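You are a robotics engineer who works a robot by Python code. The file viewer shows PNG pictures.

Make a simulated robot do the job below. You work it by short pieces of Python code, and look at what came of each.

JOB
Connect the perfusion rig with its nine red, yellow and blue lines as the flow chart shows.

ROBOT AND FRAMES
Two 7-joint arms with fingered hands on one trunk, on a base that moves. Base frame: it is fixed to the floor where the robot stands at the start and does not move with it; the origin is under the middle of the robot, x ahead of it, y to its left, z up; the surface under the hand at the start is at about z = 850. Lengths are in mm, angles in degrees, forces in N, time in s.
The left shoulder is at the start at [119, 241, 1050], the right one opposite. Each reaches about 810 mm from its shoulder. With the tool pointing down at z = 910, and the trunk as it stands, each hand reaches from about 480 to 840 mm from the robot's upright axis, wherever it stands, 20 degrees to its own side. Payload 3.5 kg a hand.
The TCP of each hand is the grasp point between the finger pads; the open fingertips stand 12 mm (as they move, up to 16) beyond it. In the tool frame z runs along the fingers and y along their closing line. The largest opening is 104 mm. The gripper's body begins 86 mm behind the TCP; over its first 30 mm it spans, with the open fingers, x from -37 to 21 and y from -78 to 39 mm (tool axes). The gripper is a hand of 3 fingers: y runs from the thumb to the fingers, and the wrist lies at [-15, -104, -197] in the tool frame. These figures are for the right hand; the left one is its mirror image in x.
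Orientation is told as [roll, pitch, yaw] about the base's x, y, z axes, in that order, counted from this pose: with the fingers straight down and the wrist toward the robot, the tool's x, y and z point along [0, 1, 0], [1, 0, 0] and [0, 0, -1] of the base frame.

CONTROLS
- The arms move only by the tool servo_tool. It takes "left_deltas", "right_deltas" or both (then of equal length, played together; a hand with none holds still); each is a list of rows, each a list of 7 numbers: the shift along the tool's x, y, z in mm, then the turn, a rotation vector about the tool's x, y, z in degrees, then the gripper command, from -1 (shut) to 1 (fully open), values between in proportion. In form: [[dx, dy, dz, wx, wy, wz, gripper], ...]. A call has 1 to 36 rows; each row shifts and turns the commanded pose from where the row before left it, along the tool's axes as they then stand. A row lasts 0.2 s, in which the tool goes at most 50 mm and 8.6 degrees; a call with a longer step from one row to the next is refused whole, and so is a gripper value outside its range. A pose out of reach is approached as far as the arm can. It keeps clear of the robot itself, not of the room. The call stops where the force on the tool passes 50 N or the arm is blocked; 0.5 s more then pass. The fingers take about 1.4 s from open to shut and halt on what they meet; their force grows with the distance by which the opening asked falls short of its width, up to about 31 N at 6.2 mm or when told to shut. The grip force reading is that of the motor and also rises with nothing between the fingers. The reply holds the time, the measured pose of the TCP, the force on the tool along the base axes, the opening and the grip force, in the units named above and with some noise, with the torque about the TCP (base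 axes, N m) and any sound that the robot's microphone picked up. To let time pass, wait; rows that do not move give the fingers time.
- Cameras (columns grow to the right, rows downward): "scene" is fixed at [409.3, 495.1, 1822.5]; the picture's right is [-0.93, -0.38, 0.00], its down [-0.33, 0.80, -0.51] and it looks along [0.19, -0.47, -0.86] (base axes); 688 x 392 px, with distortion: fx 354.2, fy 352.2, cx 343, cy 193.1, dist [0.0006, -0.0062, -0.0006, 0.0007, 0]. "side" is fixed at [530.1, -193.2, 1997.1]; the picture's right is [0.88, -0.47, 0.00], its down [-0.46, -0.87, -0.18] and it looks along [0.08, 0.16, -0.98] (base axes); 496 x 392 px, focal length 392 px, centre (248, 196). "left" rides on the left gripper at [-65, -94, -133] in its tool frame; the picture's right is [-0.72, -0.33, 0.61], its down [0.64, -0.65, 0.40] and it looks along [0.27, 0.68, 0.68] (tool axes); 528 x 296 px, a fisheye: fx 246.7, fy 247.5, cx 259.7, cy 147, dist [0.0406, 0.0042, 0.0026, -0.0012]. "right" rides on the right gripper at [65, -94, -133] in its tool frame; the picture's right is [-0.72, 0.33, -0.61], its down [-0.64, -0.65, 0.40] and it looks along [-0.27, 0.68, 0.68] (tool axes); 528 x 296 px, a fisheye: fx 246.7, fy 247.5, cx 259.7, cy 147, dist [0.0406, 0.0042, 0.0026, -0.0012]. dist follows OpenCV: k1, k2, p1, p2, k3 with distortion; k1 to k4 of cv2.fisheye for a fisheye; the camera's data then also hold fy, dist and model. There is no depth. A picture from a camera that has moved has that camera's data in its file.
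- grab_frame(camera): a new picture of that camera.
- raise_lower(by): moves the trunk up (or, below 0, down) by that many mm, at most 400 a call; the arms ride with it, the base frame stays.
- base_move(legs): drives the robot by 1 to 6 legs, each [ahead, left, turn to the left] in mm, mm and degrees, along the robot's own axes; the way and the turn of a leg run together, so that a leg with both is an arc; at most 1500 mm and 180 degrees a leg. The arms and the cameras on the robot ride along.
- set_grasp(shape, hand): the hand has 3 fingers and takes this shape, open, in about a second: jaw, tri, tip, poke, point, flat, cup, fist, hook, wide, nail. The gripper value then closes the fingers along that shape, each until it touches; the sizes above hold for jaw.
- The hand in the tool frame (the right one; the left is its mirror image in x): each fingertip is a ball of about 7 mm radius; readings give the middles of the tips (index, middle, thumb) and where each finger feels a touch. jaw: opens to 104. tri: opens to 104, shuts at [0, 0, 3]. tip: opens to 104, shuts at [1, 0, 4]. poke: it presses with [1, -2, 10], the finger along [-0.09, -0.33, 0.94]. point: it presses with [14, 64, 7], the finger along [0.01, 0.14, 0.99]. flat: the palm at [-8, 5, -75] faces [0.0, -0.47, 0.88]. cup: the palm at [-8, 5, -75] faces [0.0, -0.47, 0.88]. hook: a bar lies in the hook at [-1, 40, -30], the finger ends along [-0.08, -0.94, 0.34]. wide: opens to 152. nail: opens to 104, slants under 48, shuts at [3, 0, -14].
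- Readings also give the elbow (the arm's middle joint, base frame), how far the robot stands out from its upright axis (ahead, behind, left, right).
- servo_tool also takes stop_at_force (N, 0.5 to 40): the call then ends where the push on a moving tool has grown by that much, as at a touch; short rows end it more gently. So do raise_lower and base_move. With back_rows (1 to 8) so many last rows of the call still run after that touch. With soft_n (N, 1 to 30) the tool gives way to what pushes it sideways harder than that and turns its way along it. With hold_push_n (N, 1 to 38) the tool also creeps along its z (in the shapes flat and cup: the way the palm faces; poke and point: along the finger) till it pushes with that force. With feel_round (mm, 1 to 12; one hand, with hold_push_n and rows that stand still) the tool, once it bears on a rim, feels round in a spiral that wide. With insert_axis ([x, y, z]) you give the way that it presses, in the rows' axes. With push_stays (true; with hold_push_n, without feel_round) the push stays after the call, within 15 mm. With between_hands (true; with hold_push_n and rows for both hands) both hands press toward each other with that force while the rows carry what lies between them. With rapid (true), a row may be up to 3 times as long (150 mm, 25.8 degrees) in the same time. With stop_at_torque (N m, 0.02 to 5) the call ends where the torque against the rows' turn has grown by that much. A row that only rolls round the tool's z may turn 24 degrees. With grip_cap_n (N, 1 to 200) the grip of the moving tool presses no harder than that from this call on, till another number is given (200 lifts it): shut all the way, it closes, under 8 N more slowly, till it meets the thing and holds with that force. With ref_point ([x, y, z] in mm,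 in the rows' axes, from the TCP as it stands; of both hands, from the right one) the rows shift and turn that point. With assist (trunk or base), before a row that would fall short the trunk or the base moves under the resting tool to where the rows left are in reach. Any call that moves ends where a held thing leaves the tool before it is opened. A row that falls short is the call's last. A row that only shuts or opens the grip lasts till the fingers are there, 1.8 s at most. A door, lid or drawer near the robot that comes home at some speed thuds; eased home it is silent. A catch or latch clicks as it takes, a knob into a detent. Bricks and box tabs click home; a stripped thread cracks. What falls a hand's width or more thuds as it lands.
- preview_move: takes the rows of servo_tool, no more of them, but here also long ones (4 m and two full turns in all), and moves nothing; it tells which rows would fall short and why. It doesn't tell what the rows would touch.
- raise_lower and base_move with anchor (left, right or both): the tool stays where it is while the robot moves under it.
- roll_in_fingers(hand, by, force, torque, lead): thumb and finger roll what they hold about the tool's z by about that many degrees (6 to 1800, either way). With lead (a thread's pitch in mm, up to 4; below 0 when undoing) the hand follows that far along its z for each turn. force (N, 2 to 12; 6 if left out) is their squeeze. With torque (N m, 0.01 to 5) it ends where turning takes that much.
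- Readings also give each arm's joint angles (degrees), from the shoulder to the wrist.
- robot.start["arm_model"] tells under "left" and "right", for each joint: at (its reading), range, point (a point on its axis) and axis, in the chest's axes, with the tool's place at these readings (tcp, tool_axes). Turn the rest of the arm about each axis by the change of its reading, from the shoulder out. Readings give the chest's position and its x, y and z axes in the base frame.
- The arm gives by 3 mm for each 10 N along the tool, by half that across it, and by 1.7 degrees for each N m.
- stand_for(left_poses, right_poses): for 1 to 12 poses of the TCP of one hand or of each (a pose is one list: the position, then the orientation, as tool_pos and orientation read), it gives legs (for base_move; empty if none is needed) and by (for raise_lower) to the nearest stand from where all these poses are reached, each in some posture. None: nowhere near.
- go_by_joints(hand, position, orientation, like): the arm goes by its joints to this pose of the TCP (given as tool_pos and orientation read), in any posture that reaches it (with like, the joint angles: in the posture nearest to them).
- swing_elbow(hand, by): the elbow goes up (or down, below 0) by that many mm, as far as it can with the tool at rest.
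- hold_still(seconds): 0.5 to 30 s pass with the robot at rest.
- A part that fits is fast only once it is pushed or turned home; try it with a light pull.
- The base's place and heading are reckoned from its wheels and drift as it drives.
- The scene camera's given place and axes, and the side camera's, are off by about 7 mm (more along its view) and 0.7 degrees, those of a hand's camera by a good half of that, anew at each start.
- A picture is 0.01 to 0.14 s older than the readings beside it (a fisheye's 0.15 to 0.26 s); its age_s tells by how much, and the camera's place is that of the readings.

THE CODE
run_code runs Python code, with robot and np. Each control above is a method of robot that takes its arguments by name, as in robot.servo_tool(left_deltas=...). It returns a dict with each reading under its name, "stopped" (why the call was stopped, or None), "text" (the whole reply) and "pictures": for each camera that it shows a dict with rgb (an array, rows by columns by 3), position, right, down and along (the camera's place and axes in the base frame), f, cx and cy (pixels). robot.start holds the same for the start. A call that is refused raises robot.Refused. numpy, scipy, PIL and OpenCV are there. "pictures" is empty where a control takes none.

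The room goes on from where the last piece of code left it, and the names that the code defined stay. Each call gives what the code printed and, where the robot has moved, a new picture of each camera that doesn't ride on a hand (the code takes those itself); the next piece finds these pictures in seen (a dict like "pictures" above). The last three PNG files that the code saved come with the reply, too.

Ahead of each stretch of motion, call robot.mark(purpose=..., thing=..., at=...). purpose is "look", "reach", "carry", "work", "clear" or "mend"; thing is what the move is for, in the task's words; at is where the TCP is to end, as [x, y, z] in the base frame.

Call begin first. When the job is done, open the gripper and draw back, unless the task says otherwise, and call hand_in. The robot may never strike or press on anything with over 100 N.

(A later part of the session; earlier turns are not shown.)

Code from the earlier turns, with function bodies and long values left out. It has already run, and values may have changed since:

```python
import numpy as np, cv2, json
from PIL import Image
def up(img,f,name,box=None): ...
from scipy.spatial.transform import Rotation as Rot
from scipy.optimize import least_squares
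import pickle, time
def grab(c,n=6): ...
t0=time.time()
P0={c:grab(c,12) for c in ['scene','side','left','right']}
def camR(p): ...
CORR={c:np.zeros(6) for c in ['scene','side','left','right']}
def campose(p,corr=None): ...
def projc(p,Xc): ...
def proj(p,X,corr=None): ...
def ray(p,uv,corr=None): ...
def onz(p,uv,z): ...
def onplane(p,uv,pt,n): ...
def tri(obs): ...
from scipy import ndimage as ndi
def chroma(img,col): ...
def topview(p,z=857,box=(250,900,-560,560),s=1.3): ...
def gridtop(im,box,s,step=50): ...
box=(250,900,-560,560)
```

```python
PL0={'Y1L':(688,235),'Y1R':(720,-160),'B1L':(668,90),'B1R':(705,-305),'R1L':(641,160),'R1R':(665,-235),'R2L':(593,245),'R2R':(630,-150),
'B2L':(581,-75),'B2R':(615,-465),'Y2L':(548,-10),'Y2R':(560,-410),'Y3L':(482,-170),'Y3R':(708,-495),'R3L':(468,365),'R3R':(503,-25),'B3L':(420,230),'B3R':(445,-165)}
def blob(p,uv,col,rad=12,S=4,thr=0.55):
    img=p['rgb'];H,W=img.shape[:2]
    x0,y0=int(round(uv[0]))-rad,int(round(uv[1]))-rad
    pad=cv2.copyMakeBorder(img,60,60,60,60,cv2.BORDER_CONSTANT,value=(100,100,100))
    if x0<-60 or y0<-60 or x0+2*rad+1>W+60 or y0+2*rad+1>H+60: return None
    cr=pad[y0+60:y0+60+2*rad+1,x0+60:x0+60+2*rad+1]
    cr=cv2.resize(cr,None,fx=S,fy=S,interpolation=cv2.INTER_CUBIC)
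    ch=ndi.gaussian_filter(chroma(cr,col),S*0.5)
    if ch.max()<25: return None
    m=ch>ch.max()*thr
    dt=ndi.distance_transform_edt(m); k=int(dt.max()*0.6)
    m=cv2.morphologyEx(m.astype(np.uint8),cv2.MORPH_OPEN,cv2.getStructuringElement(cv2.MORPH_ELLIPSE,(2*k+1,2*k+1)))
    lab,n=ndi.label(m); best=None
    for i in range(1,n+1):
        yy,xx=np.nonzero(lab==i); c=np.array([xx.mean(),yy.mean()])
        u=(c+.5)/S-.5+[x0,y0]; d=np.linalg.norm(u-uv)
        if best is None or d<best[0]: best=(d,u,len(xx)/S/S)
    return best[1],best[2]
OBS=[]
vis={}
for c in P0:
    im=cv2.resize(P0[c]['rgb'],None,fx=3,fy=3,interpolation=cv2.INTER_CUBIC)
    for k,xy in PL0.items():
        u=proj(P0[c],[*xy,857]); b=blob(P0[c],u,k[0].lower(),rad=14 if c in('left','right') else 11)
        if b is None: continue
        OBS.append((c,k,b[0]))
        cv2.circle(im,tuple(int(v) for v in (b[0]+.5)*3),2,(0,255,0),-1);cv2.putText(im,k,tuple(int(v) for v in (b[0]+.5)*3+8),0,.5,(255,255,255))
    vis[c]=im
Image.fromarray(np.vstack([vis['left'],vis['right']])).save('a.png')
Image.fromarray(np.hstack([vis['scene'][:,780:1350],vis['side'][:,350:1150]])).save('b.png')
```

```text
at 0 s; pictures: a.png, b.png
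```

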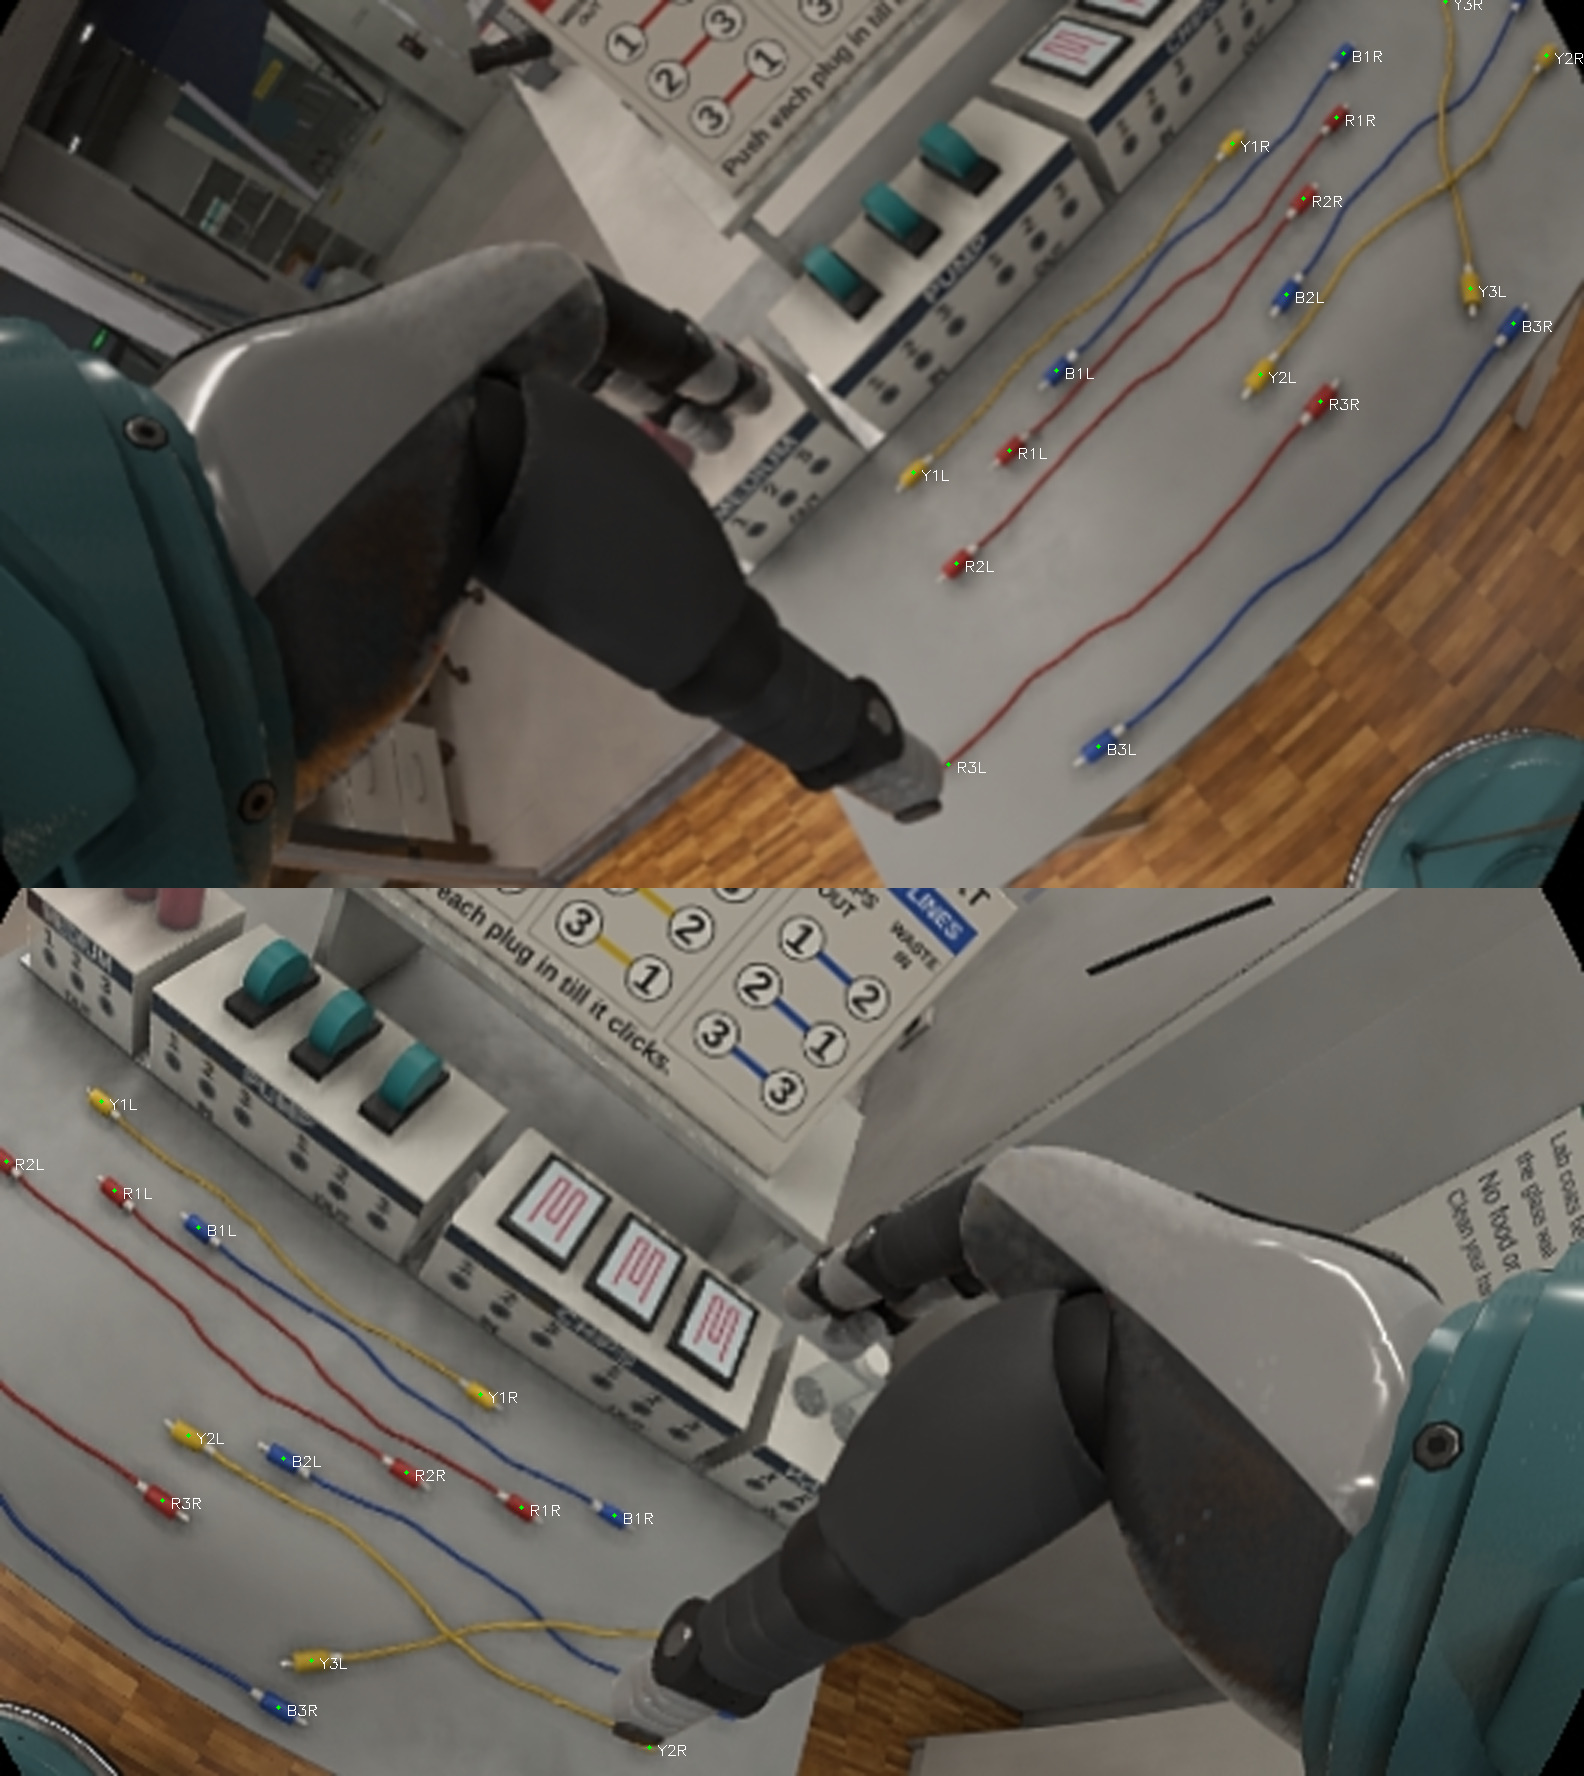

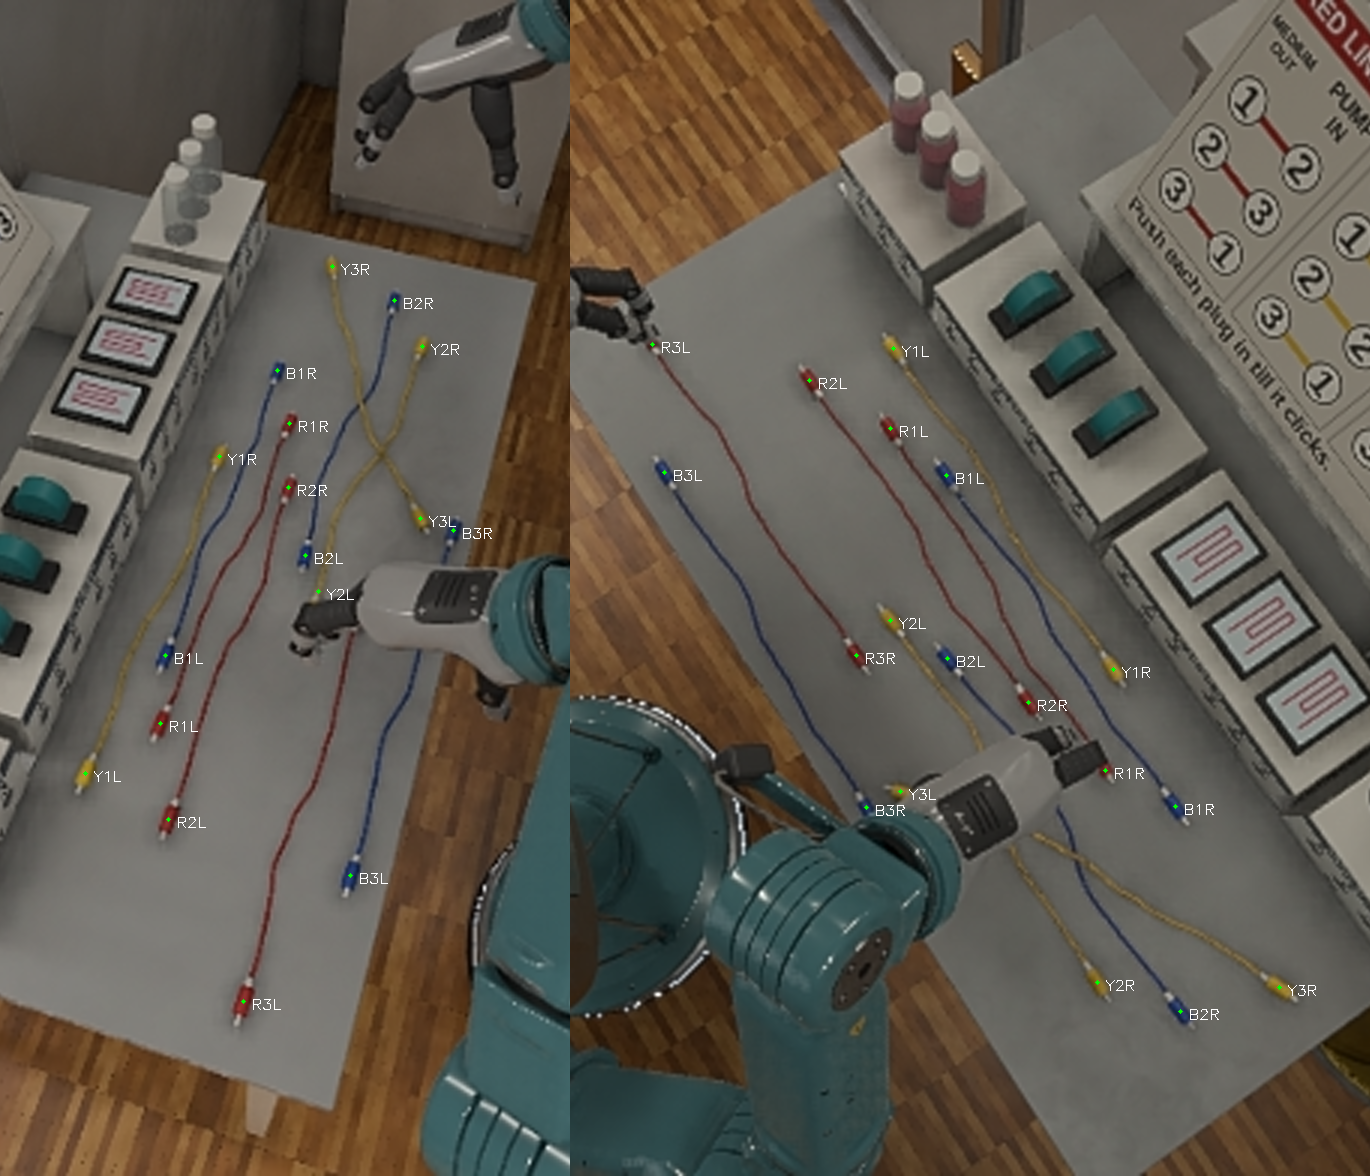

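```python
bad={('left','Y3R'),('left','B2R'),('left','R3L'),('right','Y2R'),('right','R2L'),('scene','Y2L'),('side','R3L'),('side','R1R'),('side','Y3L'),('side','B3R'),('right','B2R')}
O=[(c,k,u) for c,k,u in OBS if (c,k) not in bad]
SL=dict(M1=(160,882),M2=(212,831),M3=(266,776),PI1=(382,660),PI2=(437,603),PI3=(492,545),PO1=(575,459),PO2=(630,401),PO3=(682,347),CI1=(783,243),CI2=(831,193),CI3=(876,143),CO1=(940,75),CO2=(981,32),
 cPFL=(286,643),cPFR=(682,234),cPBR=(527,163),cPBL=(183,527),cCFL=(717,203),cCBL=(552,135))
SR=dict(M1=(85,120),M2=(129,158),M3=(177,197),PI1=(288,290),PI2=(343,334),PI3=(403,381),PO1=(497,454),PO2=(562,505),PO3=(628,554),CI1=(766,656),CI2=(834,703),CI3=(901,751),CO1=(1003,821),CO2=(1068,866),CO3=(1132,910),W1=(1260,992),W2=(1314,1029),
 cPFL=(257,168),cPFR=(707,527),cPBR=(847,372),cPBL=(443,60),cCFL=(755,553),cCFR=(1245,902),cCBL=(885,398))
SS=dict(cPFL=(713,957),cPFR=(857,637),cPBR=(708,597),cPBL=(541,908),cCFL=(866,614),cCFR=(978,368),cCBR=(846,339),cCBL=(718,579),
 n1=(333,543),n2=(396,459),n3=(398,598),n4=(455,515),n5=(460,651),n6=(511,568),n7=(450,384),n8=(503,310),n9=(507,439),n10=(553,369),n11=(558,493),n12=(603,425),n13=(550,245),n14=(596,181),n15=(601,303),n16=(641,240),n17=(646,359),n18=(685,296))
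SD=dict(cPFL=(553,378),cPFR=(778,700),cPBR=(917,601),cPBL=(694,295),cCFL=(792,722),cCFR=(1036,1063),cCBR=(1182,958),cCBL=(934,626),
 n1=(969,133),n2=(1042,225),n3=(920,194),n4=(989,285),n5=(875,252),n6=(940,340),n7=(1112,314),n8=(1186,411),n9=(1056,370),n10=(1126,464),n11=(1004,422),n12=(1071,513),n13=(1261,505),n14=(1339,606),n15=(1196,553),n16=(1271,651),n17=(1137,599),n18=(1207,692))
for k,v in SL.items(): O.append(('left',k,np.array([v[0]/5-.5+220,v[1]/5-.5])))
for k,v in SR.items(): O.append(('right',k,np.array(v)/5-.5))
for k,v in dict(n11=(965,59),n10=(1152,67),n12=(1079,150),n13=(1336,84),n14=(1444,184),n15=(1265,163),n16=(1374,262),n17=(1194,243),n18=(1304,339)).items(): O.append(('right',k,np.array(v)/5-.5))
for k,v in dict(n4=(106,37),n5=(85,195),n6=(177,98)).items(): O.append(('left',k,np.array([v[0]/5-.5+220,v[1]/5-.5])))
for k,v in SS.items(): O.append(('scene',k,np.array([v[0]/4-.5+90,v[1]/4-.5])))
for k,v in SD.items(): O.append(('side',k,np.array([v[0]/4-.5+100,v[1]/4-.5])))
names=sorted({k for c,k,u in O if sum(1 for o in O if o[1]==k)>=2 or k in PL0})
O2=[o for o in O if o[1] in names]
X0=np.array([tri([(P0[c],u) for c,kk,u in O2 if kk==k]) if k not in PL0 else [*PL0[k],857] for k in names])
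cams=['scene','side','left','right']
def res(v):
    cs=v[:24].reshape(4,6);zt=v[24];X=v[25:].reshape(-1,3);r=[]
    for i,c in enumerate(cams):
        oo=[o for o in O2 if o[0]==c]
        r.append(((proj(P0[c],X[[names.index(o[1]) for o in oo]],cs[i])-np.array([o[2] for o in oo]))/0.35).ravel())
        s=np.array([4,4,7,.4,.4,.4])*(1 if i<2 else .55); r.append(cs[i]/s)
    r.append(np.array([(X[i,2]-zt)/0.3 for i,k in enumerate(names) if k in PL0]))
    return np.concatenate(r)
sol=least_squares(res,np.r_[np.zeros(24),857,X0.ravel()],loss='soft_l1')
cs=sol.x[:24].reshape(4,6);print(cs.round(2),sol.x[24],np.sqrt(np.mean(sol.fun**2)))
for i,c in enumerate(cams): CORR[c]=cs[i]
PT={k:x for k,x in zip(names,sol.x[25:].reshape(-1,3))}
for k in names:
    if k[0]!='n': print(k,PT[k].round(1),[ (c[:2],(proj(P0[c],PT[k])-u).round(1).tolist()) for c,kk,u in O2 if kk==k])
```

```text
[[-1.94  1.14  6.04 -0.21 -0.14 -1.05]
 [ 1.43  1.23  2.28 -0.    0.17  0.04]
 [-0.12  0.86 -4.35 -0.41  0.13  0.16]
 [ 0.52 -0.4   0.11  0.08  0.8   0.05]] 873.161894910528 0.6978692811607469
B1L [666.7  94.9 873.2] [('sc', [0.0, -0.0]), ('si', [-0.2, -0.3]), ('le', [-0.0, 0.1]), ('ri', [0.2, 0.2])]
B1R [ 706.2 -291.7  873.2] [('sc', [0.1, 0.0]), ('si', [-0.1, -0.1]), ('le', [0.0, 0.1]), ('ri', [0.3, -0.0])]
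B2L [582.9 -68.3 873.2] [('sc', [0.0, 0.1]), ('si', [0.1, 0.1]), ('le', [0.0, -0.1]), ('ri', [-0.1, -0.1])]
B2R [ 619.1 -453.2  873.2] [('sc', [0.1, 0.1]), ('si', [0.1, -0.0])]
B3L [422.  226.6 873.1] [('sc', [0.2, -0.0]), ('si', [-0.0, 0.1]), ('le', [-0.2, -0.1])]
B3R [ 449.8 -159.9  873.1] [('sc', [0.0, 0.1]), ('le', [0.1, -0.2]), ('ri', [-0.0, -0.1])]
CI1 [765.4 -82.7 902.8] [('le', [0.1, 0.0]), ('ri', [0.0, -0.1])]
CI2 [ 768.9 -121.1  903.9] [('le', [-0.1, -0.0]), ('ri', [-0.0, 0.1])]
CI3 [ 771.1 -159.3  906.5] [('le', [-0.0, -0.0]), ('ri', [-0.0, 0.0])]
CO1 [ 778.2 -218.2  905.1] [('le', [-0.1, -0.0]), ('ri', [-0.0, 0.0])]
CO2 [ 781.6 -257.   905.4] [('le', [-0.1, -0.0]), ('ri', [-0.0, 0.1])]
M1 [719.1 370.4 903.2] [('le', [0.3, 0.1]), ('ri', [0.1, -0.3])]
M2 [722.2 331.5 903.9] [('le', [0.2, 0.1]), ('ri', [0.1, -0.2])]
M3 [725.2 291.5 905.9] [('le', [0.1, 0.0]), ('ri', [0.0, -0.1])]
PI1 [734.5 210.3 903.7] [('le', [0.1, 0.0]), ('ri', [0.0, -0.1])]
PI2 [737.5 171.5 905.3] [('le', [0.0, 0.0]), ('ri', [0.0, -0.0])]
PI3 [742.1 132.6 905.2] [('le', [0.1, 0.0]), ('ri', [0.0, -0.1])]
PO1 [748.3  73.9 905.1] [('le', [0.1, 0.0]), ('ri', [0.0, -0.1])]
PO2 [751.3  34.1 906.3] [('le', [0.2, 0.1]), ('ri', [0.0, -0.2])]
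PO3 [755.6  -4.2 905.9] [('le', [0.1, 0.0]), ('ri', [0.0, -0.1])]
R1L [639.6 162.6 873.2] [('sc', [0.1, 0.0]), ('si', [-0.0, -0.1]), ('le', [-0.1, -0.1]), ('ri', [0.0, 0.0])]
R1R [ 664.5 -225.1  873.2] [('sc', [0.0, 0.1]), ('le', [0.0, 0.1]), ('ri', [0.1, -0.0])]
R2L [591.9 244.4 873.2] [('sc', [0.1, 0.1]), ('si', [0.1, 0.2]), ('le', [-0.2, -0.0])]
R2R [ 631.2 -141.7  873.2] [('sc', [0.1, 0.1]), ('si', [-0.0, 0.1]), ('le', [-0.1, 0.0]), ('ri', [0.1, -0.0])]
R3L [467.7 361.3 873.2] [('sc', [0.0, -0.0])]
R3R [507.1 -24.6 873.2] [('si', [0.1, 0.2]), ('le', [-0.1, -0.0]), ('ri', [-0.1, 0.0])]
Y1L [681.6 235.5 873.2] [('sc', [0.0, -0.0]), ('si', [0.1, 0.1]), ('le', [-0.2, 0.2]), ('ri', [0.1, 0.1])]
Y1R [ 718.  -151.1  873.2] [('sc', [0.0, -0.0]), ('si', [-0.1, -0.2]), ('le', [0.1, 0.1]), ('ri', [0.3, -0.0])]
Y2L [551.3  -9.6 873.1] [('si', [-0.1, 0.1]), ('le', [0.0, -0.1]), ('ri', [-0.1, -0.1])]
Y2R [ 564.5 -395.5  873.1] [('sc', [0.0, 0.1]), ('si', [-0.1, 0.0]), ('le', [-0.0, -0.1])]
Y3L [ 487.7 -161.2  873.2] [('sc', [0.2, 0.0]), ('le', [0.2, 0.1]), ('ri', [0.1, -0.3])]
Y3R [ 709.6 -477.7  873.2] [('sc', [0.1, 0.1]), ('si', [0.1, -0.0])]
cCBL [879.2 -41.6 963.2] [('le', [0.1, 0.1]), ('ri', [-0.5, -0.0]), ('sc', [0.1, -1.1]), ('si', [0.3, -0.1])]
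cCBR [ 910.1 -314.1  957.2] [('sc', [-0.5, -0.1]), ('si', [-0.2, 0.2])]
cCFL [761.1 -54.7 960.2] [('le', [-1.1, -0.4]), ('ri', [-0.9, 0.6]), ('sc', [-0.0, 0.0]), ('si', [0.2, 0.1])]
cCFR [ 790.1 -326.1  960.5] [('ri', [-0.1, 0.5]), ('sc', [-0.1, -0.4]), ('si', [0.0, -0.3])]
cPBL [851.4 249.2 960.4] [('le', [-0.8, -0.0]), ('ri', [-0.5, 0.3]), ('sc', [-0.1, -0.2]), ('si', [0.1, 0.2])]
cPBR [876.9 -20.4 962.5] [('le', [0.0, 0.0]), ('ri', [0.0, 0.1]), ('sc', [-0.2, -0.1]), ('si', [-0.2, -0.0])]
cPFL [730.4 234.9 962.9] [('le', [-1.1, 0.1]), ('ri', [-0.4, 0.2]), ('sc', [-0.6, -0.7]), ('si', [0.0, 1.9])]
cPFR [758.6 -33.2 959.1] [('le', [0.2, -0.1]), ('ri', [0.4, 0.1]), ('sc', [-0.2, 0.1]), ('si', [-1.0, -0.7])]
at 0 s; pictures: none, as the robot has not moved
```

```python
R0=np.array([[0,1,0],[1,0,0],[0,0,-1.]]).T
def RofO(o): return Rot.from_euler('xyz',o,degrees=True).as_matrix()@R0
def OofR(R): return Rot.from_matrix(R@R0.T).as_euler('xyz',degrees=True)
AM=robot.start['arm_model']
def fk_chest(h,q):
    m=AM[h];R=np.eye(3);t=np.zeros(3);pts=[];axs=[]
    for i in range(7):
        a=np.array(m['axis'][i]);a/=np.linalg.norm(a);p=np.array(m['point'][i])
        pts.append(R@p+t);axs.append(R@a)
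        Ri=Rot.from_rotvec(a*np.radians(q[i]-m['at'][i])).as_matrix()
        t=R@(p-Ri@p)+t;R=R@Ri
    return R@np.array(m['tcp'])+t,R@np.array(m['tool_axes']).T,np.array(pts),np.array(axs)
st=robot.start
Cp=np.array(st['chest position']);CR=np.array(st['chest axes']).T
for h in ['left','right']:
    p,R,pts,_=fk_chest(h,st[h+'_joint angles']);print(Cp+CR@p,OofR(CR@R),(Cp+pts@CR.T).round())
TH=35
def pp(h,X,yaw,th=TH): return [*map(float,X),th if h=='left' else -th,0,float(yaw)]
def sk(k):
    if k=='CO3': return PT['CO2']+[3.9,-39,0]
    if k[0]=='W': return PT['CO2']+np.array([.0997,-1,0])*(120+39*(int(k[1])-1))
    return PT[k]
for ln,a,b in [('Y1','PO1','CI3'),('R2','M3','PI1'),('R1','M1','PI2'),('R3','M2','PI3'),('Y3','PO2','CI2'),('Y2','PO3','CI1'),('B1','CO1','W2'),('B2','CO2','W1'),('B3','CO3','W3')]:
    y=-40 if 0 else (5.7 if ln!='Y3' else 35)
    L1=[pp('left',PT[ln+'L'],y)];R1=[pp('right',PT[ln+'R'],y)]
    L2=[pp('left',sk(a)-[15,1.5,0],-84.3)];R2=[pp('right',sk(b)-[15,1.5,0],95.7)]
    for nm,L,R in [('pick',L1,R1),('ins',L2,R2),('both',L1+L2,R1+R2)]:
        r=robot.stand_for(left_poses=L,right_poses=R);print(ln,nm,r['text'].replace('\n',' '))
```

```text
[ 426.75334175  200.6057367  1218.8970947 ] [0.00929936 0.05726119 0.03727107] [[ 120.  172. 1050.]
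 [ 120.  239. 1050.]
 [ 167.  300. 1098.]
 [ 281.  421. 1230.]
 [ 305.  366. 1302.]
 [ 322.  216. 1416.]
 [ 356.  216. 1372.]]
[ 547.33224851 -201.04829791 1262.64834321] [-0.02487338  0.12587659 -0.00809035] [[ 120. -175. 1050.]
 [ 120. -242. 1050.]
 [ 184. -280. 1101.]
 [ 334. -345. 1237.]
 [ 382. -318. 1313.]
 [ 443. -216. 1460.]
 [ 476. -216. 1416.]]
Y1 pick legs: [[75.0, 0.0, 0.0]] by: 0.0
Y1 ins legs: [[75.0, 0.0, 0.0]] by: -100.0
Y1 both legs: [[75.0, 0.0, 0.0]] by: -100.0
R2 pick legs: [] by: 0.0
R2 ins legs: [[150.0, 75.0, 0.0]] by: 0.0
R2 both legs: [[150.0, 75.0, 0.0]] by: 0.0
R1 pick legs: [] by: 0.0
R1 ins legs: [[75.0, 150.0, 0.0]] by: 0.0
R1 both legs: [[150.0, 75.0, 0.0]] by: 0.0
R3 pick legs: [] by: 0.0
R3 ins legs: [[150.0, 0.0, 0.0]] by: 0.0
R3 both legs: [[75.0, 75.0, 0.0], [0.0, 0.0, 15.0]] by: 0.0
Y3 pick legs: [[150.0, -150.0, 0.0]] by: 0.0
Y3 ins legs: [[75.0, 0.0, 0.0]] by: 0.0
Y3 both legs: [[150.0, -150.0, 0.0]] by: 0.0
Y2 pick legs: [[75.0, 0.0, 0.0]] by: 0.0
Y2 ins legs: [[75.0, 0.0, 0.0]] by: 0.0
Y2 both legs: [[75.0, 0.0, 0.0]] by: 0.0
B1 pick legs: [[75.0, 0.0, 0.0]] by: 0.0
B1 ins legs: [[150.0, -150.0, 0.0]] by: 0.0
B1 both legs: [[150.0, -150.0, 0.0]] by: 0.0
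B2 pick legs: [[75.0, -75.0, 0.0]] by: 0.0
B2 ins legs: [[150.0, -150.0, 0.0]] by: 0.0
B2 both legs: [[150.0, -150.0, 0.0]] by: 0.0
B3 pick legs: [] by: 0.0
B3 ins legs: [[150.0, -225.0, 0.0]] by: 0.0
B3 both legs: None by: None
at 0 s; pictures: scene, side
```

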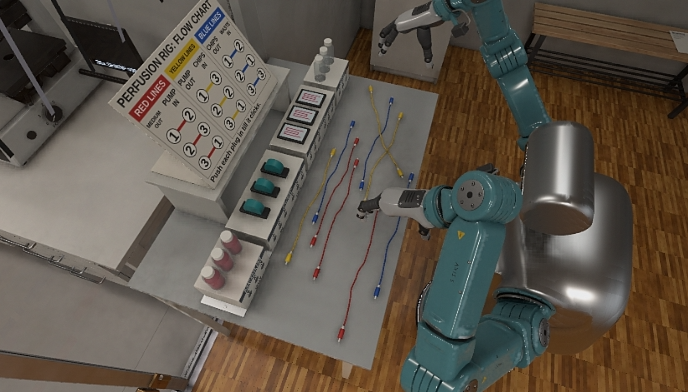

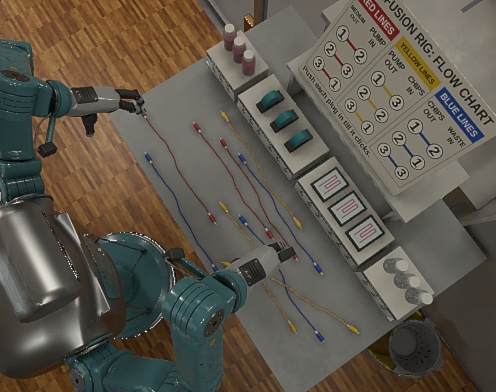

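```python
# table outline
for c,uv in [('scene',(1124/4+90,1478/4)),('scene',(1393/4+90,377/4)),('scene',(160/4+90,1146/4)),('side',(40/4+100,463/4)),('side',(1547/4+100,1031/4)),('side',(768/4+100,17/4))]:
    print(c,onz(P0[c],uv,866).round())
im=cv2.resize(P0['side']['rgb'],None,fx=3,fy=3,interpolation=cv2.INTER_CUBIC)
im2=cv2.resize(P0['scene']['rgb'],None,fx=2.2,fy=2.2,interpolation=cv2.INTER_CUBIC)
a=np.linspace(0,2*np.pi,60)
for r,z,col in [(240,200,(255,0,0)),(240,866,(0,255,0)),(300,866,(255,255,0))]:
    W=np.stack([r*np.cos(a),r*np.sin(a),np.full(60,z)],1)
    cv2.polylines(im,[((proj(P0['side'],W)+.5)*3).astype(np.int32)],True,col,1)
    cv2.polylines(im2,[((proj(P0['scene'],W)+.5)*2.2).astype(np.int32)],True,col,1)
Image.fromarray(im).save('a.png');Image.fromarray(im2).save('b.png')
def ik(h,p,R,q0,Cp_,CR_,it=60):
    m=AM[h];rg=np.array(m['range']);q=np.array(q0,float)
    pc=CR_.T@(np.array(p)-Cp_);Rc=CR_.T@R;mid=rg.mean(1);hw=(rg[:,1]-rg[:,0])/2
    for i in range(it):
        x,Rx,pts,axs=fk_chest(h,q)
        e=np.r_[pc-x,200*Rot.from_matrix(Rc@Rx.T).as_rotvec()]
        J=np.vstack([np.cross(axs,x-pts).T,200*axs.T])
        Ji=J.T@np.linalg.inv(J@J.T+100*np.eye(6))
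        g=-((q-mid)/hw)**5*0.3*(i<it-8)
        dq=Ji@e+(np.eye(7)-Ji@J)@g
        dq*=min(1,0.3/(np.abs(dq).max()+1e-9));q=np.clip(q+np.degrees(dq),rg[:,0],rg[:,1])
    x,Rx,pts,axs=fk_chest(h,q)
    err=np.linalg.norm(np.r_[pc-x,200*Rot.from_matrix(Rc@Rx.T).as_rotvec()])
    return q,err,np.min(np.minimum(q-rg[:,0],rg[:,1]-q)),Cp_+pts@CR_.T
q0=st['right_joint angles']
for nm,yaw,z,xs in [('pick',0,877,[330,400,500,600,650]),('ins',90,910,[550,600,650,700])]:
  for x in xs:
    s=''
    for y in [200,100,0,-100,-200,-300,-400,-500]:
        q,e,mg,pts=ik('right',[x,y,z],RofO([-35,0,yaw]),[60,50,-40,60,30,-30,0],Cp,CR,40)
        s+=f'{y}: '+(f'm{mg:3.0f} q4={q[3]:3.0f} ez{pts[3,2]:5.0f}' if e<2 else '   --           ')+' | '
    print(nm,x,s)
```

```text
scene [368. 407. 866.]
scene [ 468. -558.  866.]
scene [1035.  476.  866.]
side [376. 400. 866.]
side [1147. -493.  866.]
side [1049.  472.  866.]
pick 330 200:    --            | 100:    --            | 0:    --            | -100:    --            | -200:    --            | -300:    --            | -400:    --            | -500:    --            | 
pick 400 200:    --            | 100:    --            | 0:    --            | -100:    --            | -200:    --            | -300:    --            | -400:    --            | -500: m  0 q4=144 ez 1163 | 
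pick 500 200:    --            | 100:    --            | 0:    --            | -100:    --            | -200: m  9 q4=127 ez 1126 | -300: m  8 q4=134 ez 1071 | -400: m 10 q4=134 ez 1012 | -500: m 19 q4=125 ez 1038 | 
pick 600 200:    --            | 100:    --            | 0: m  0 q4= 70 ez 1006 | -100:    --            | -200: m  5 q4=104 ez 1028 | -300: m 12 q4=110 ez 1018 | -400: m 21 q4=110 ez  995 | -500: m 33 q4=103 ez  990 | 
pick 650 200:    --            | 100:    --            | 0: m  9 q4= 52 ez 1022 | -100: m  4 q4= 77 ez  976 | -200: m  7 q4= 91 ez  980 | -300: m 15 q4= 97 ez  990 | -400: m 24 q4= 96 ez  983 | -500: m 35 q4= 89 ez  981 | 
ins 550 200: m 16 q4= 83 ez 1027 | 100: m 34 q4=103 ez 1000 | 0: m 28 q4=116 ez  986 | -100: m 22 q4=122 ez  982 | -200: m 23 q4=121 ez  991 | -300: m 31 q4=113 ez 1008 | -400: m 46 q4= 98 ez 1024 | -500: m 35 q4= 77 ez 1011 | 
ins 600 200: m 14 q4= 70 ez 1030 | 100: m 32 q4= 91 ez 1000 | 0: m 41 q4=103 ez  986 | -100: m 35 q4=109 ez  983 | -200: m 36 q4=108 ez  988 | -300: m 43 q4=101 ez  993 | -400: m 42 q4= 86 ez  996 | -500: m 29 q4= 62 ez 1004 | 
ins 650 200: m  9 q4= 52 ez 1039 | 100: m 28 q4= 76 ez 1007 | 0: m 44 q4= 90 ez  990 | -100: m 48 q4= 96 ez  987 | -200: m 49 q4= 95 ez  988 | -300: m 48 q4= 87 ez  990 | -400: m 38 q4= 71 ez  995 | -500: m 26 q4= 41 ez 1021 | 
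ins 700 200:    --            | 100: m 22 q4= 58 ez 1021 | 0: m 38 q4= 73 ez 1000 | -100: m 52 q4= 80 ez  993 | -200: m 51 q4= 79 ez  992 | -300: m 44 q4= 70 ez  994 | -400: m 35 q4= 51 ez 1009 | -500:    --            |
at 0 s; pictures: a.png, b.png
```

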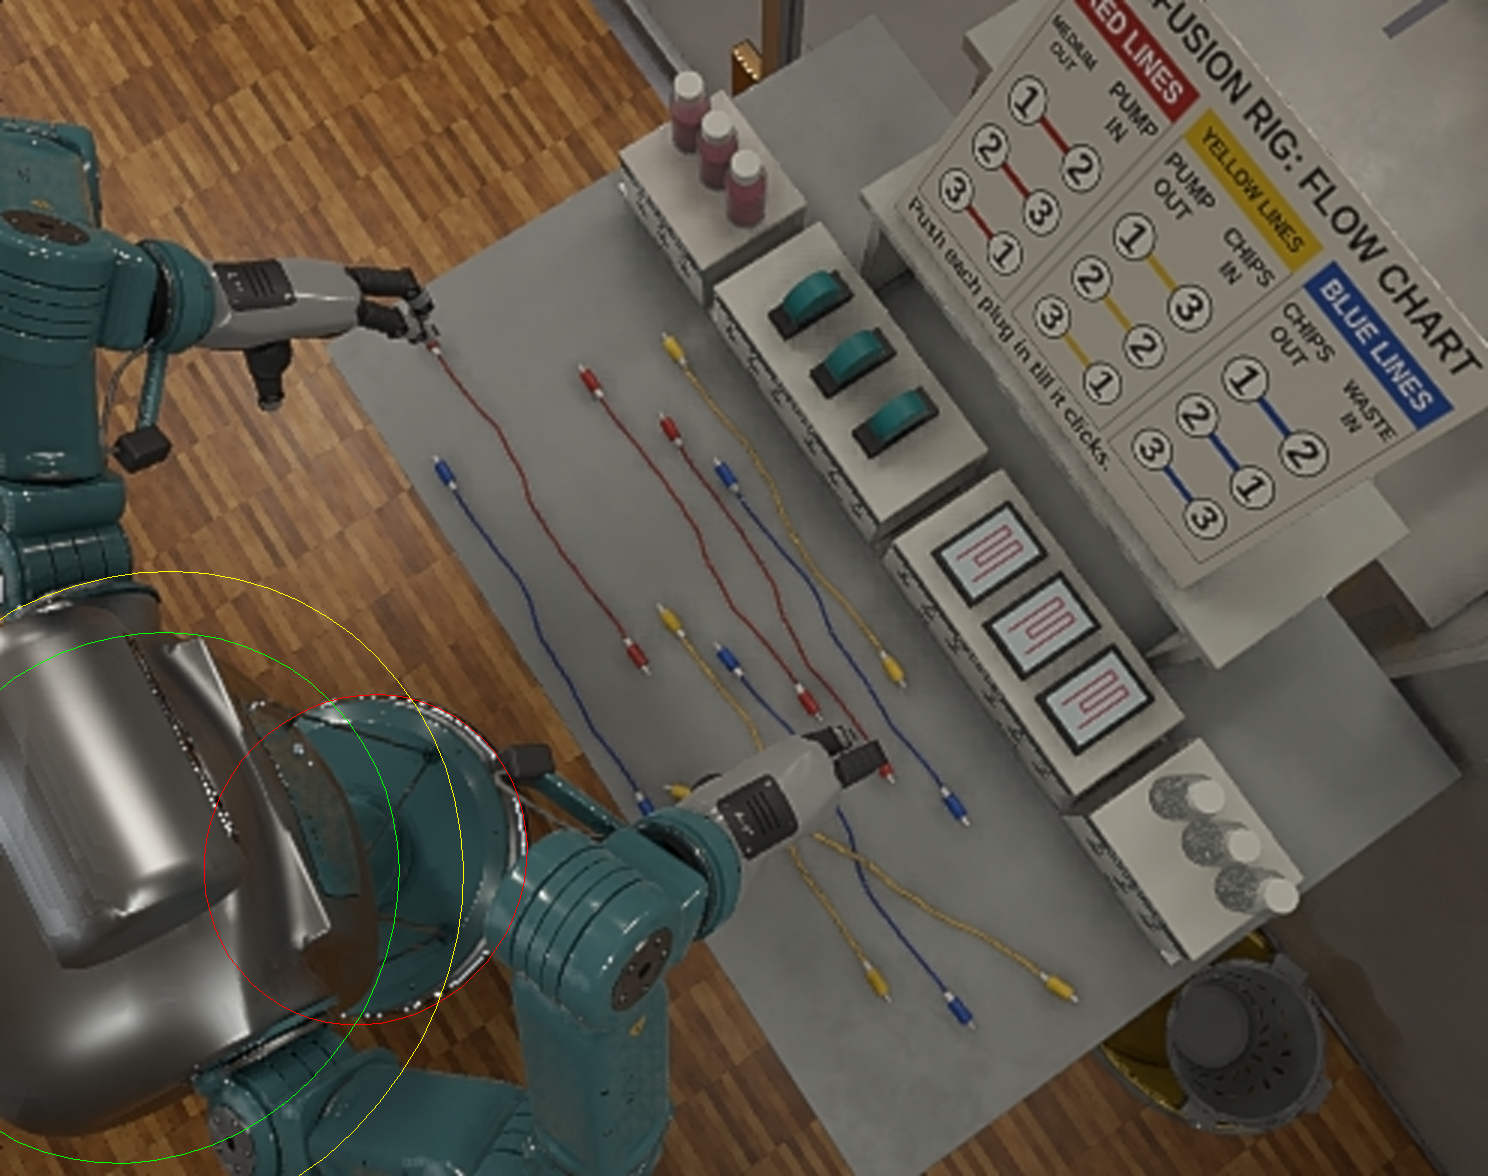

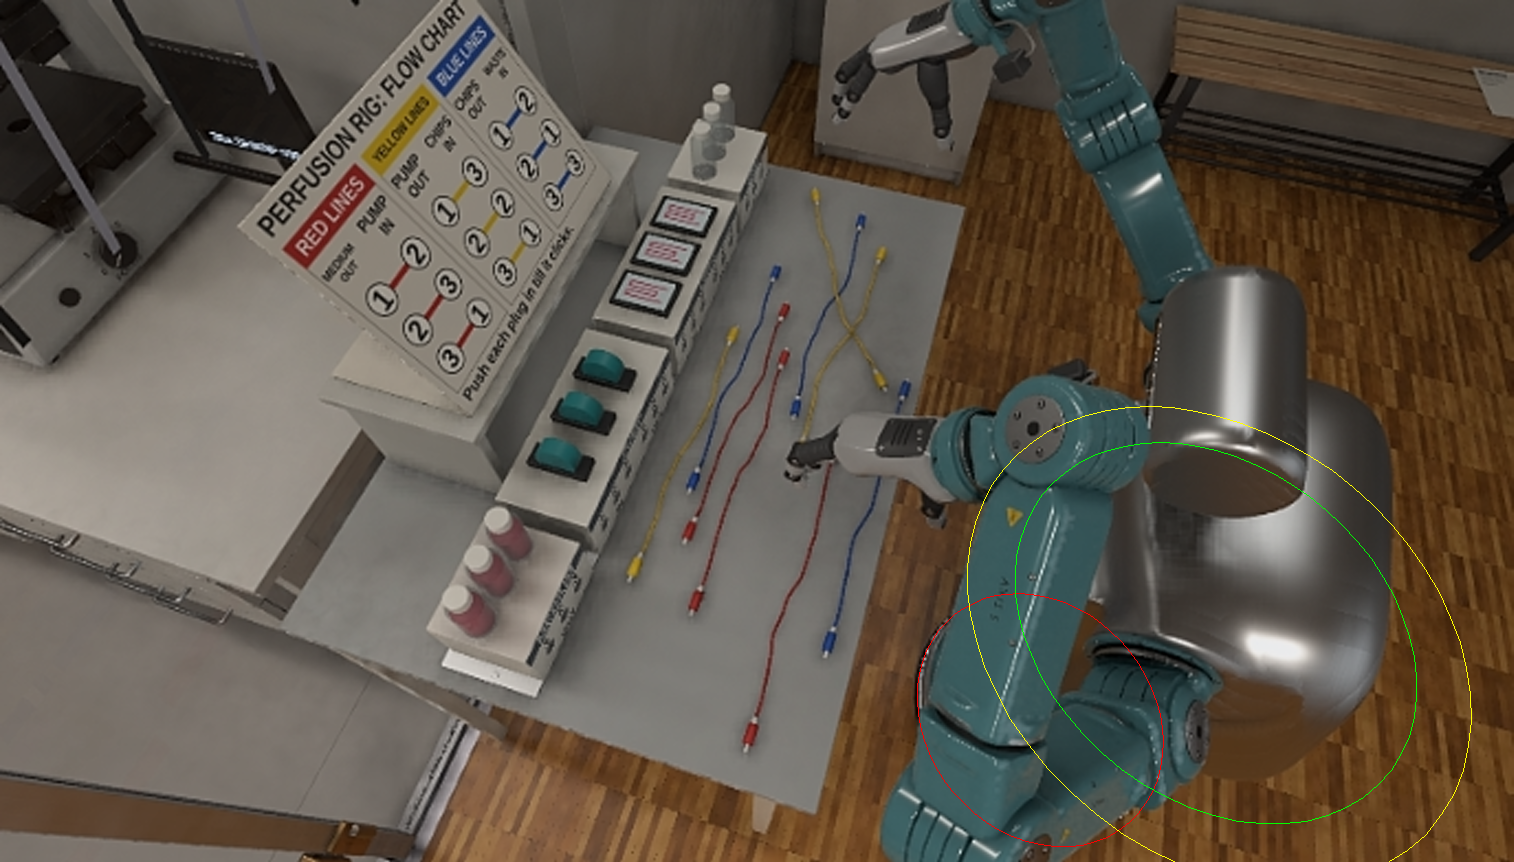

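```python
def chest(bx=0,by=0,hd=0,dz=0,pitch=16.1):
    Rz=Rot.from_euler('z',hd,degrees=True).as_matrix()
    return np.array([bx,by,0])+Rz@np.array([361*np.sin(np.radians(pitch)),0,708+dz+361*np.cos(np.radians(pitch))]),Rz@Rot.from_euler('y',pitch,degrees=True).as_matrix()
for dz in [0,120,240]:
  print('dz',dz);C_=chest(dz=dz)
  for nm,yaw,z,xs in [('pick',0,877,[330,400,500,600]),('ins',90,910,[600,650])]:
    for x in xs:
      s=''
      for y in [100,0,-100,-200,-300,-400]:
        q,e,mg,pts=ik('right',[x,y,z],RofO([-35,0,yaw]),[60,50,-40,60,30,-30,0],*C_,40)
        rg=np.array(AM['right']['range']);j=np.argmin(np.minimum(q-rg[:,0],rg[:,1]-q))
        s+=f'{y}: '+(f'm{mg:3.0f} j{j+1} q4={q[3]:3.0f} ez{pts[3,2]:5.0f}' if e<2 else f'   -- j{j+1}           ')+' | '
      print(nm,x,s)
print(ik('right',[550,-200,877],RofO([-35,0,0]),[60,50,-40,60,30,-30,0],*chest(dz=120),40))
print(ik('right',[630,-200,910],RofO([-35,0,90]),[60,50,-40,60,30,-30,0],*chest(dz=120),40))
```

```text
dz 0
pick 330 100:    -- j2            | 0:    -- j2            | -100:    -- j2            | -200:    -- j2            | -300:    -- j4            | -400:    -- j4            | 
pick 400 100:    -- j2            | 0:    -- j2            | -100:    -- j2            | -200:    -- j4            | -300:    -- j4            | -400:    -- j4            | 
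pick 500 100:    -- j2            | 0:    -- j2            | -100:    -- j2            | -200: m  9 j6 q4=127 ez 1127 | -300: m  8 j6 q4=134 ez 1070 | -400: m 10 j4 q4=134 ez 1012 | 
pick 600 100:    -- j2            | 0: m  0 j6 q4= 70 ez 1006 | -100:    -- j6            | -200: m  5 j6 q4=104 ez 1029 | -300: m 12 j6 q4=110 ez 1017 | -400: m 21 j6 q4=110 ez  995 | 
ins 600 100: m 32 j2 q4= 91 ez 1000 | 0: m 41 j4 q4=103 ez  986 | -100: m 35 j4 q4=109 ez  983 | -200: m 36 j4 q4=108 ez  988 | -300: m 43 j4 q4=101 ez  993 | -400: m 42 j6 q4= 86 ez  995 | 
ins 650 100: m 28 j2 q4= 76 ez 1007 | 0: m 44 j2 q4= 90 ez  990 | -100: m 48 j4 q4= 96 ez  987 | -200: m 49 j4 q4= 95 ez  988 | -300: m 47 j6 q4= 87 ez  990 | -400: m 38 j6 q4= 71 ez  995 | 
dz 120
pick 330 100:    -- j2            | 0:    -- j2            | -100: m  6 j2 q4=132 ez  906 | -200:    -- j4            | -300:    -- j4            | -400:    -- j4            | 
pick 400 100:    -- j2            | 0:    -- j2            | -100: m  5 j2 q4=124 ez  889 | -200: m  5 j4 q4=139 ez  876 | -300:    -- j4            | -400:    -- j4            | 
pick 500 100:    -- j2            | 0: m  0 j2 q4= 89 ez  930 | -100: m  7 j2 q4=108 ez  897 | -200: m 15 j6 q4=122 ez  879 | -300: m  5 j6 q4=128 ez  962 | -400: m 16 j4 q4=128 ez 1047 | 
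pick 600 100:    -- j2            | 0: m  8 j6 q4= 64 ez 1020 | -100: m  9 j6 q4= 86 ez  949 | -200: m 11 j6 q4= 99 ez  936 | -300: m 16 j6 q4=105 ez  984 | -400: m 29 j6 q4=105 ez 1023 | 
ins 600 100: m 32 j2 q4= 88 ez 1037 | 0: m 43 j4 q4=101 ez 1030 | -100: m 37 j4 q4=107 ez 1045 | -200: m 38 j4 q4=106 ez 1068 | -300: m 46 j4 q4= 98 ez 1078 | -400: m 53 j6 q4= 84 ez 1069 | 
ins 650 100: m 28 j2 q4= 74 ez 1055 | 0: m 44 j2 q4= 87 ez 1044 | -100: m 51 j4 q4= 93 ez 1051 | -200: m 52 j4 q4= 92 ez 1062 | -300: m 60 j6 q4= 84 ez 1063 | -400: m 47 j6 q4= 68 ez 1060 | 
dz 240
pick 330 100:    -- j2            | 0: m  5 j2 q4= 96 ez 1016 | -100: m 16 j2 q4=116 ez 1010 | -200: m 14 j4 q4=130 ez 1014 | -300: m  7 j4 q4=137 ez 1041 | -400: m  8 j4 q4=136 ez 1157 | 
pick 400 100:    -- j2            | 0: m  5 j2 q4= 89 ez 1010 | -100: m 15 j2 q4=109 ez  994 | -200: m 22 j4 q4=122 ez  992 | -300: m 15 j4 q4=129 ez 1017 | -400: m 16 j4 q4=128 ez 1119 | 
pick 500 100:    -- j2            | 0: m  8 j2 q4= 73 ez 1036 | -100: m 17 j2 q4= 94 ez 1001 | -200: m 26 j6 q4=107 ez  991 | -300: m 27 j6 q4=113 ez 1020 | -400: m 32 j4 q4=112 ez 1086 | 
pick 600 100:    -- j2            | 0: m  4 j2 q4= 42 ez 1116 | -100: m 21 j2 q4= 70 ez 1055 | -200: m 28 j6 q4= 84 ez 1034 | -300: m 34 j6 q4= 91 ez 1046 | -400: m 44 j6 q4= 90 ez 1077 | 
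ins 600 100: m 29 j2 q4= 76 ez 1103 | 0: m 46 j2 q4= 89 ez 1103 | -100: m 49 j4 q4= 95 ez 1126 | -200: m 50 j4 q4= 94 ez 1154 | -300: m 58 j4 q4= 86 ez 1145 | -400: m 53 j7 q4= 70 ez 1124 | 
ins 650 100: m 24 j2 q4= 59 ez 1128 | 0: m 41 j2 q4= 74 ez 1121 | -100: m 56 j2 q4= 81 ez 1134 | -200: m 64 j4 q4= 80 ez 1140 | -300: m 66 j7 q4= 71 ez 1128 | -400: m 47 j7 q4= 52 ez 1128 | 
(array([  37.3994632 ,    1.64491213,  -29.64587635,  111.14331299,
        -33.60624731, -103.97833305,    1.87604328]), np.float64(1.2763367745283057e-13), np.float64(11.021666950339736), array([[ 119.32617293, -173.5       , 1169.29498158],
       [ 119.32617293, -240.5       , 1169.29498158],
       [ 152.21618664, -243.15960019, 1085.03097073],
       [ 252.28579147, -234.92739814,  897.08506086],
       [ 326.46451892, -188.59912543,  930.22035233],
       [ 445.66248581,  -99.2589476 , 1047.23200694],
       [ 478.65144503, -124.47601636, 1011.28693756]]))
(array([ 71.67047024,  51.57061153, -59.0878536 ,  97.97086743,
        83.20477545, -47.64623413, -66.94195491]), np.float64(1.518307658877616e-13), np.float64(46.02913257076037), array([[ 119.32617293, -173.5       , 1169.29498158],
       [ 119.32617293, -240.5       , 1169.29498158],
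       [ 165.70137968, -311.42957682, 1137.55249695],
       [ 298.24046738, -461.45494905, 1064.53785515],
       [ 384.34447905, -424.98495438, 1062.87092309],
       [ 529.34655758, -304.34994859, 1080.28191388],
       [ 554.47601636, -271.34855497, 1044.28693756]]))
at 0 s; pictures: none, as the robot has not moved
```

```python
AL=np.radians(5.7);U=np.array([np.cos(AL),np.sin(AL),0]);V=np.array([-np.sin(AL),np.cos(AL),0]);Z=np.array([0,0,1.])
def rect(p,c,e1,e2,w,h,s=6):
    a=(np.arange(int(w*s))+.5)/s-w/2;b=(np.arange(int(h*s))+.5)/s-h/2
    A,B=np.meshgrid(a,b);W=np.array(c)+A.reshape(-1,1)*e1+B.reshape(-1,1)*e2
    u=proj(p,W).astype(np.float32).reshape(A.shape+(2,))
    return cv2.remap(p['rgb'],u[...,0],u[...,1],cv2.INTER_CUBIC)
def ticks(im,s,step=5):
    im=im.copy();H,W=im.shape[:2]
    for k in range(-60,61):
        x=int(W/2+k*step*s);y=int(H/2+k*step*s);L=12 if k%2==0 else 6
        c=(0,255,0) if k else (255,0,255)
        if 0<=x<W: cv2.line(im,(x,0),(x,L),c,1);cv2.line(im,(x,H-1),(x,H-1-L),c,1)
        if 0<=y<H: cv2.line(im,(0,y),(L,y),c,1);cv2.line(im,(W-1,y),(W-1-L,y),c,1)
    return im
ims=[ticks(rect(P0[c],PT[k],-V,-U,70,35,7),7) for c,k in [('right','R3R'),('right','B3R'),('right','B2L'),('left','B3L'),('side','R3R'),('side','B3L')]]
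Image.fromarray(np.vstack([np.hstack(ims[:3]),np.hstack(ims[3:])])).save('a.png')
Image.fromarray(np.vstack([ticks(rect(P0[c],PT[k]+[0,0,8],-V,-Z,330,110,4),4) for c,k in [('left','PI3'),('right','CI3'),('right','PI3')]])).save('b.png')
Image.fromarray(np.vstack([rect(P0[c],[575,-270,868],-V,-U,160,110,6) for c in ['right','left']])).save('c.png')
```

```text
at 0 s; pictures: a.png, b.png, c.png
```

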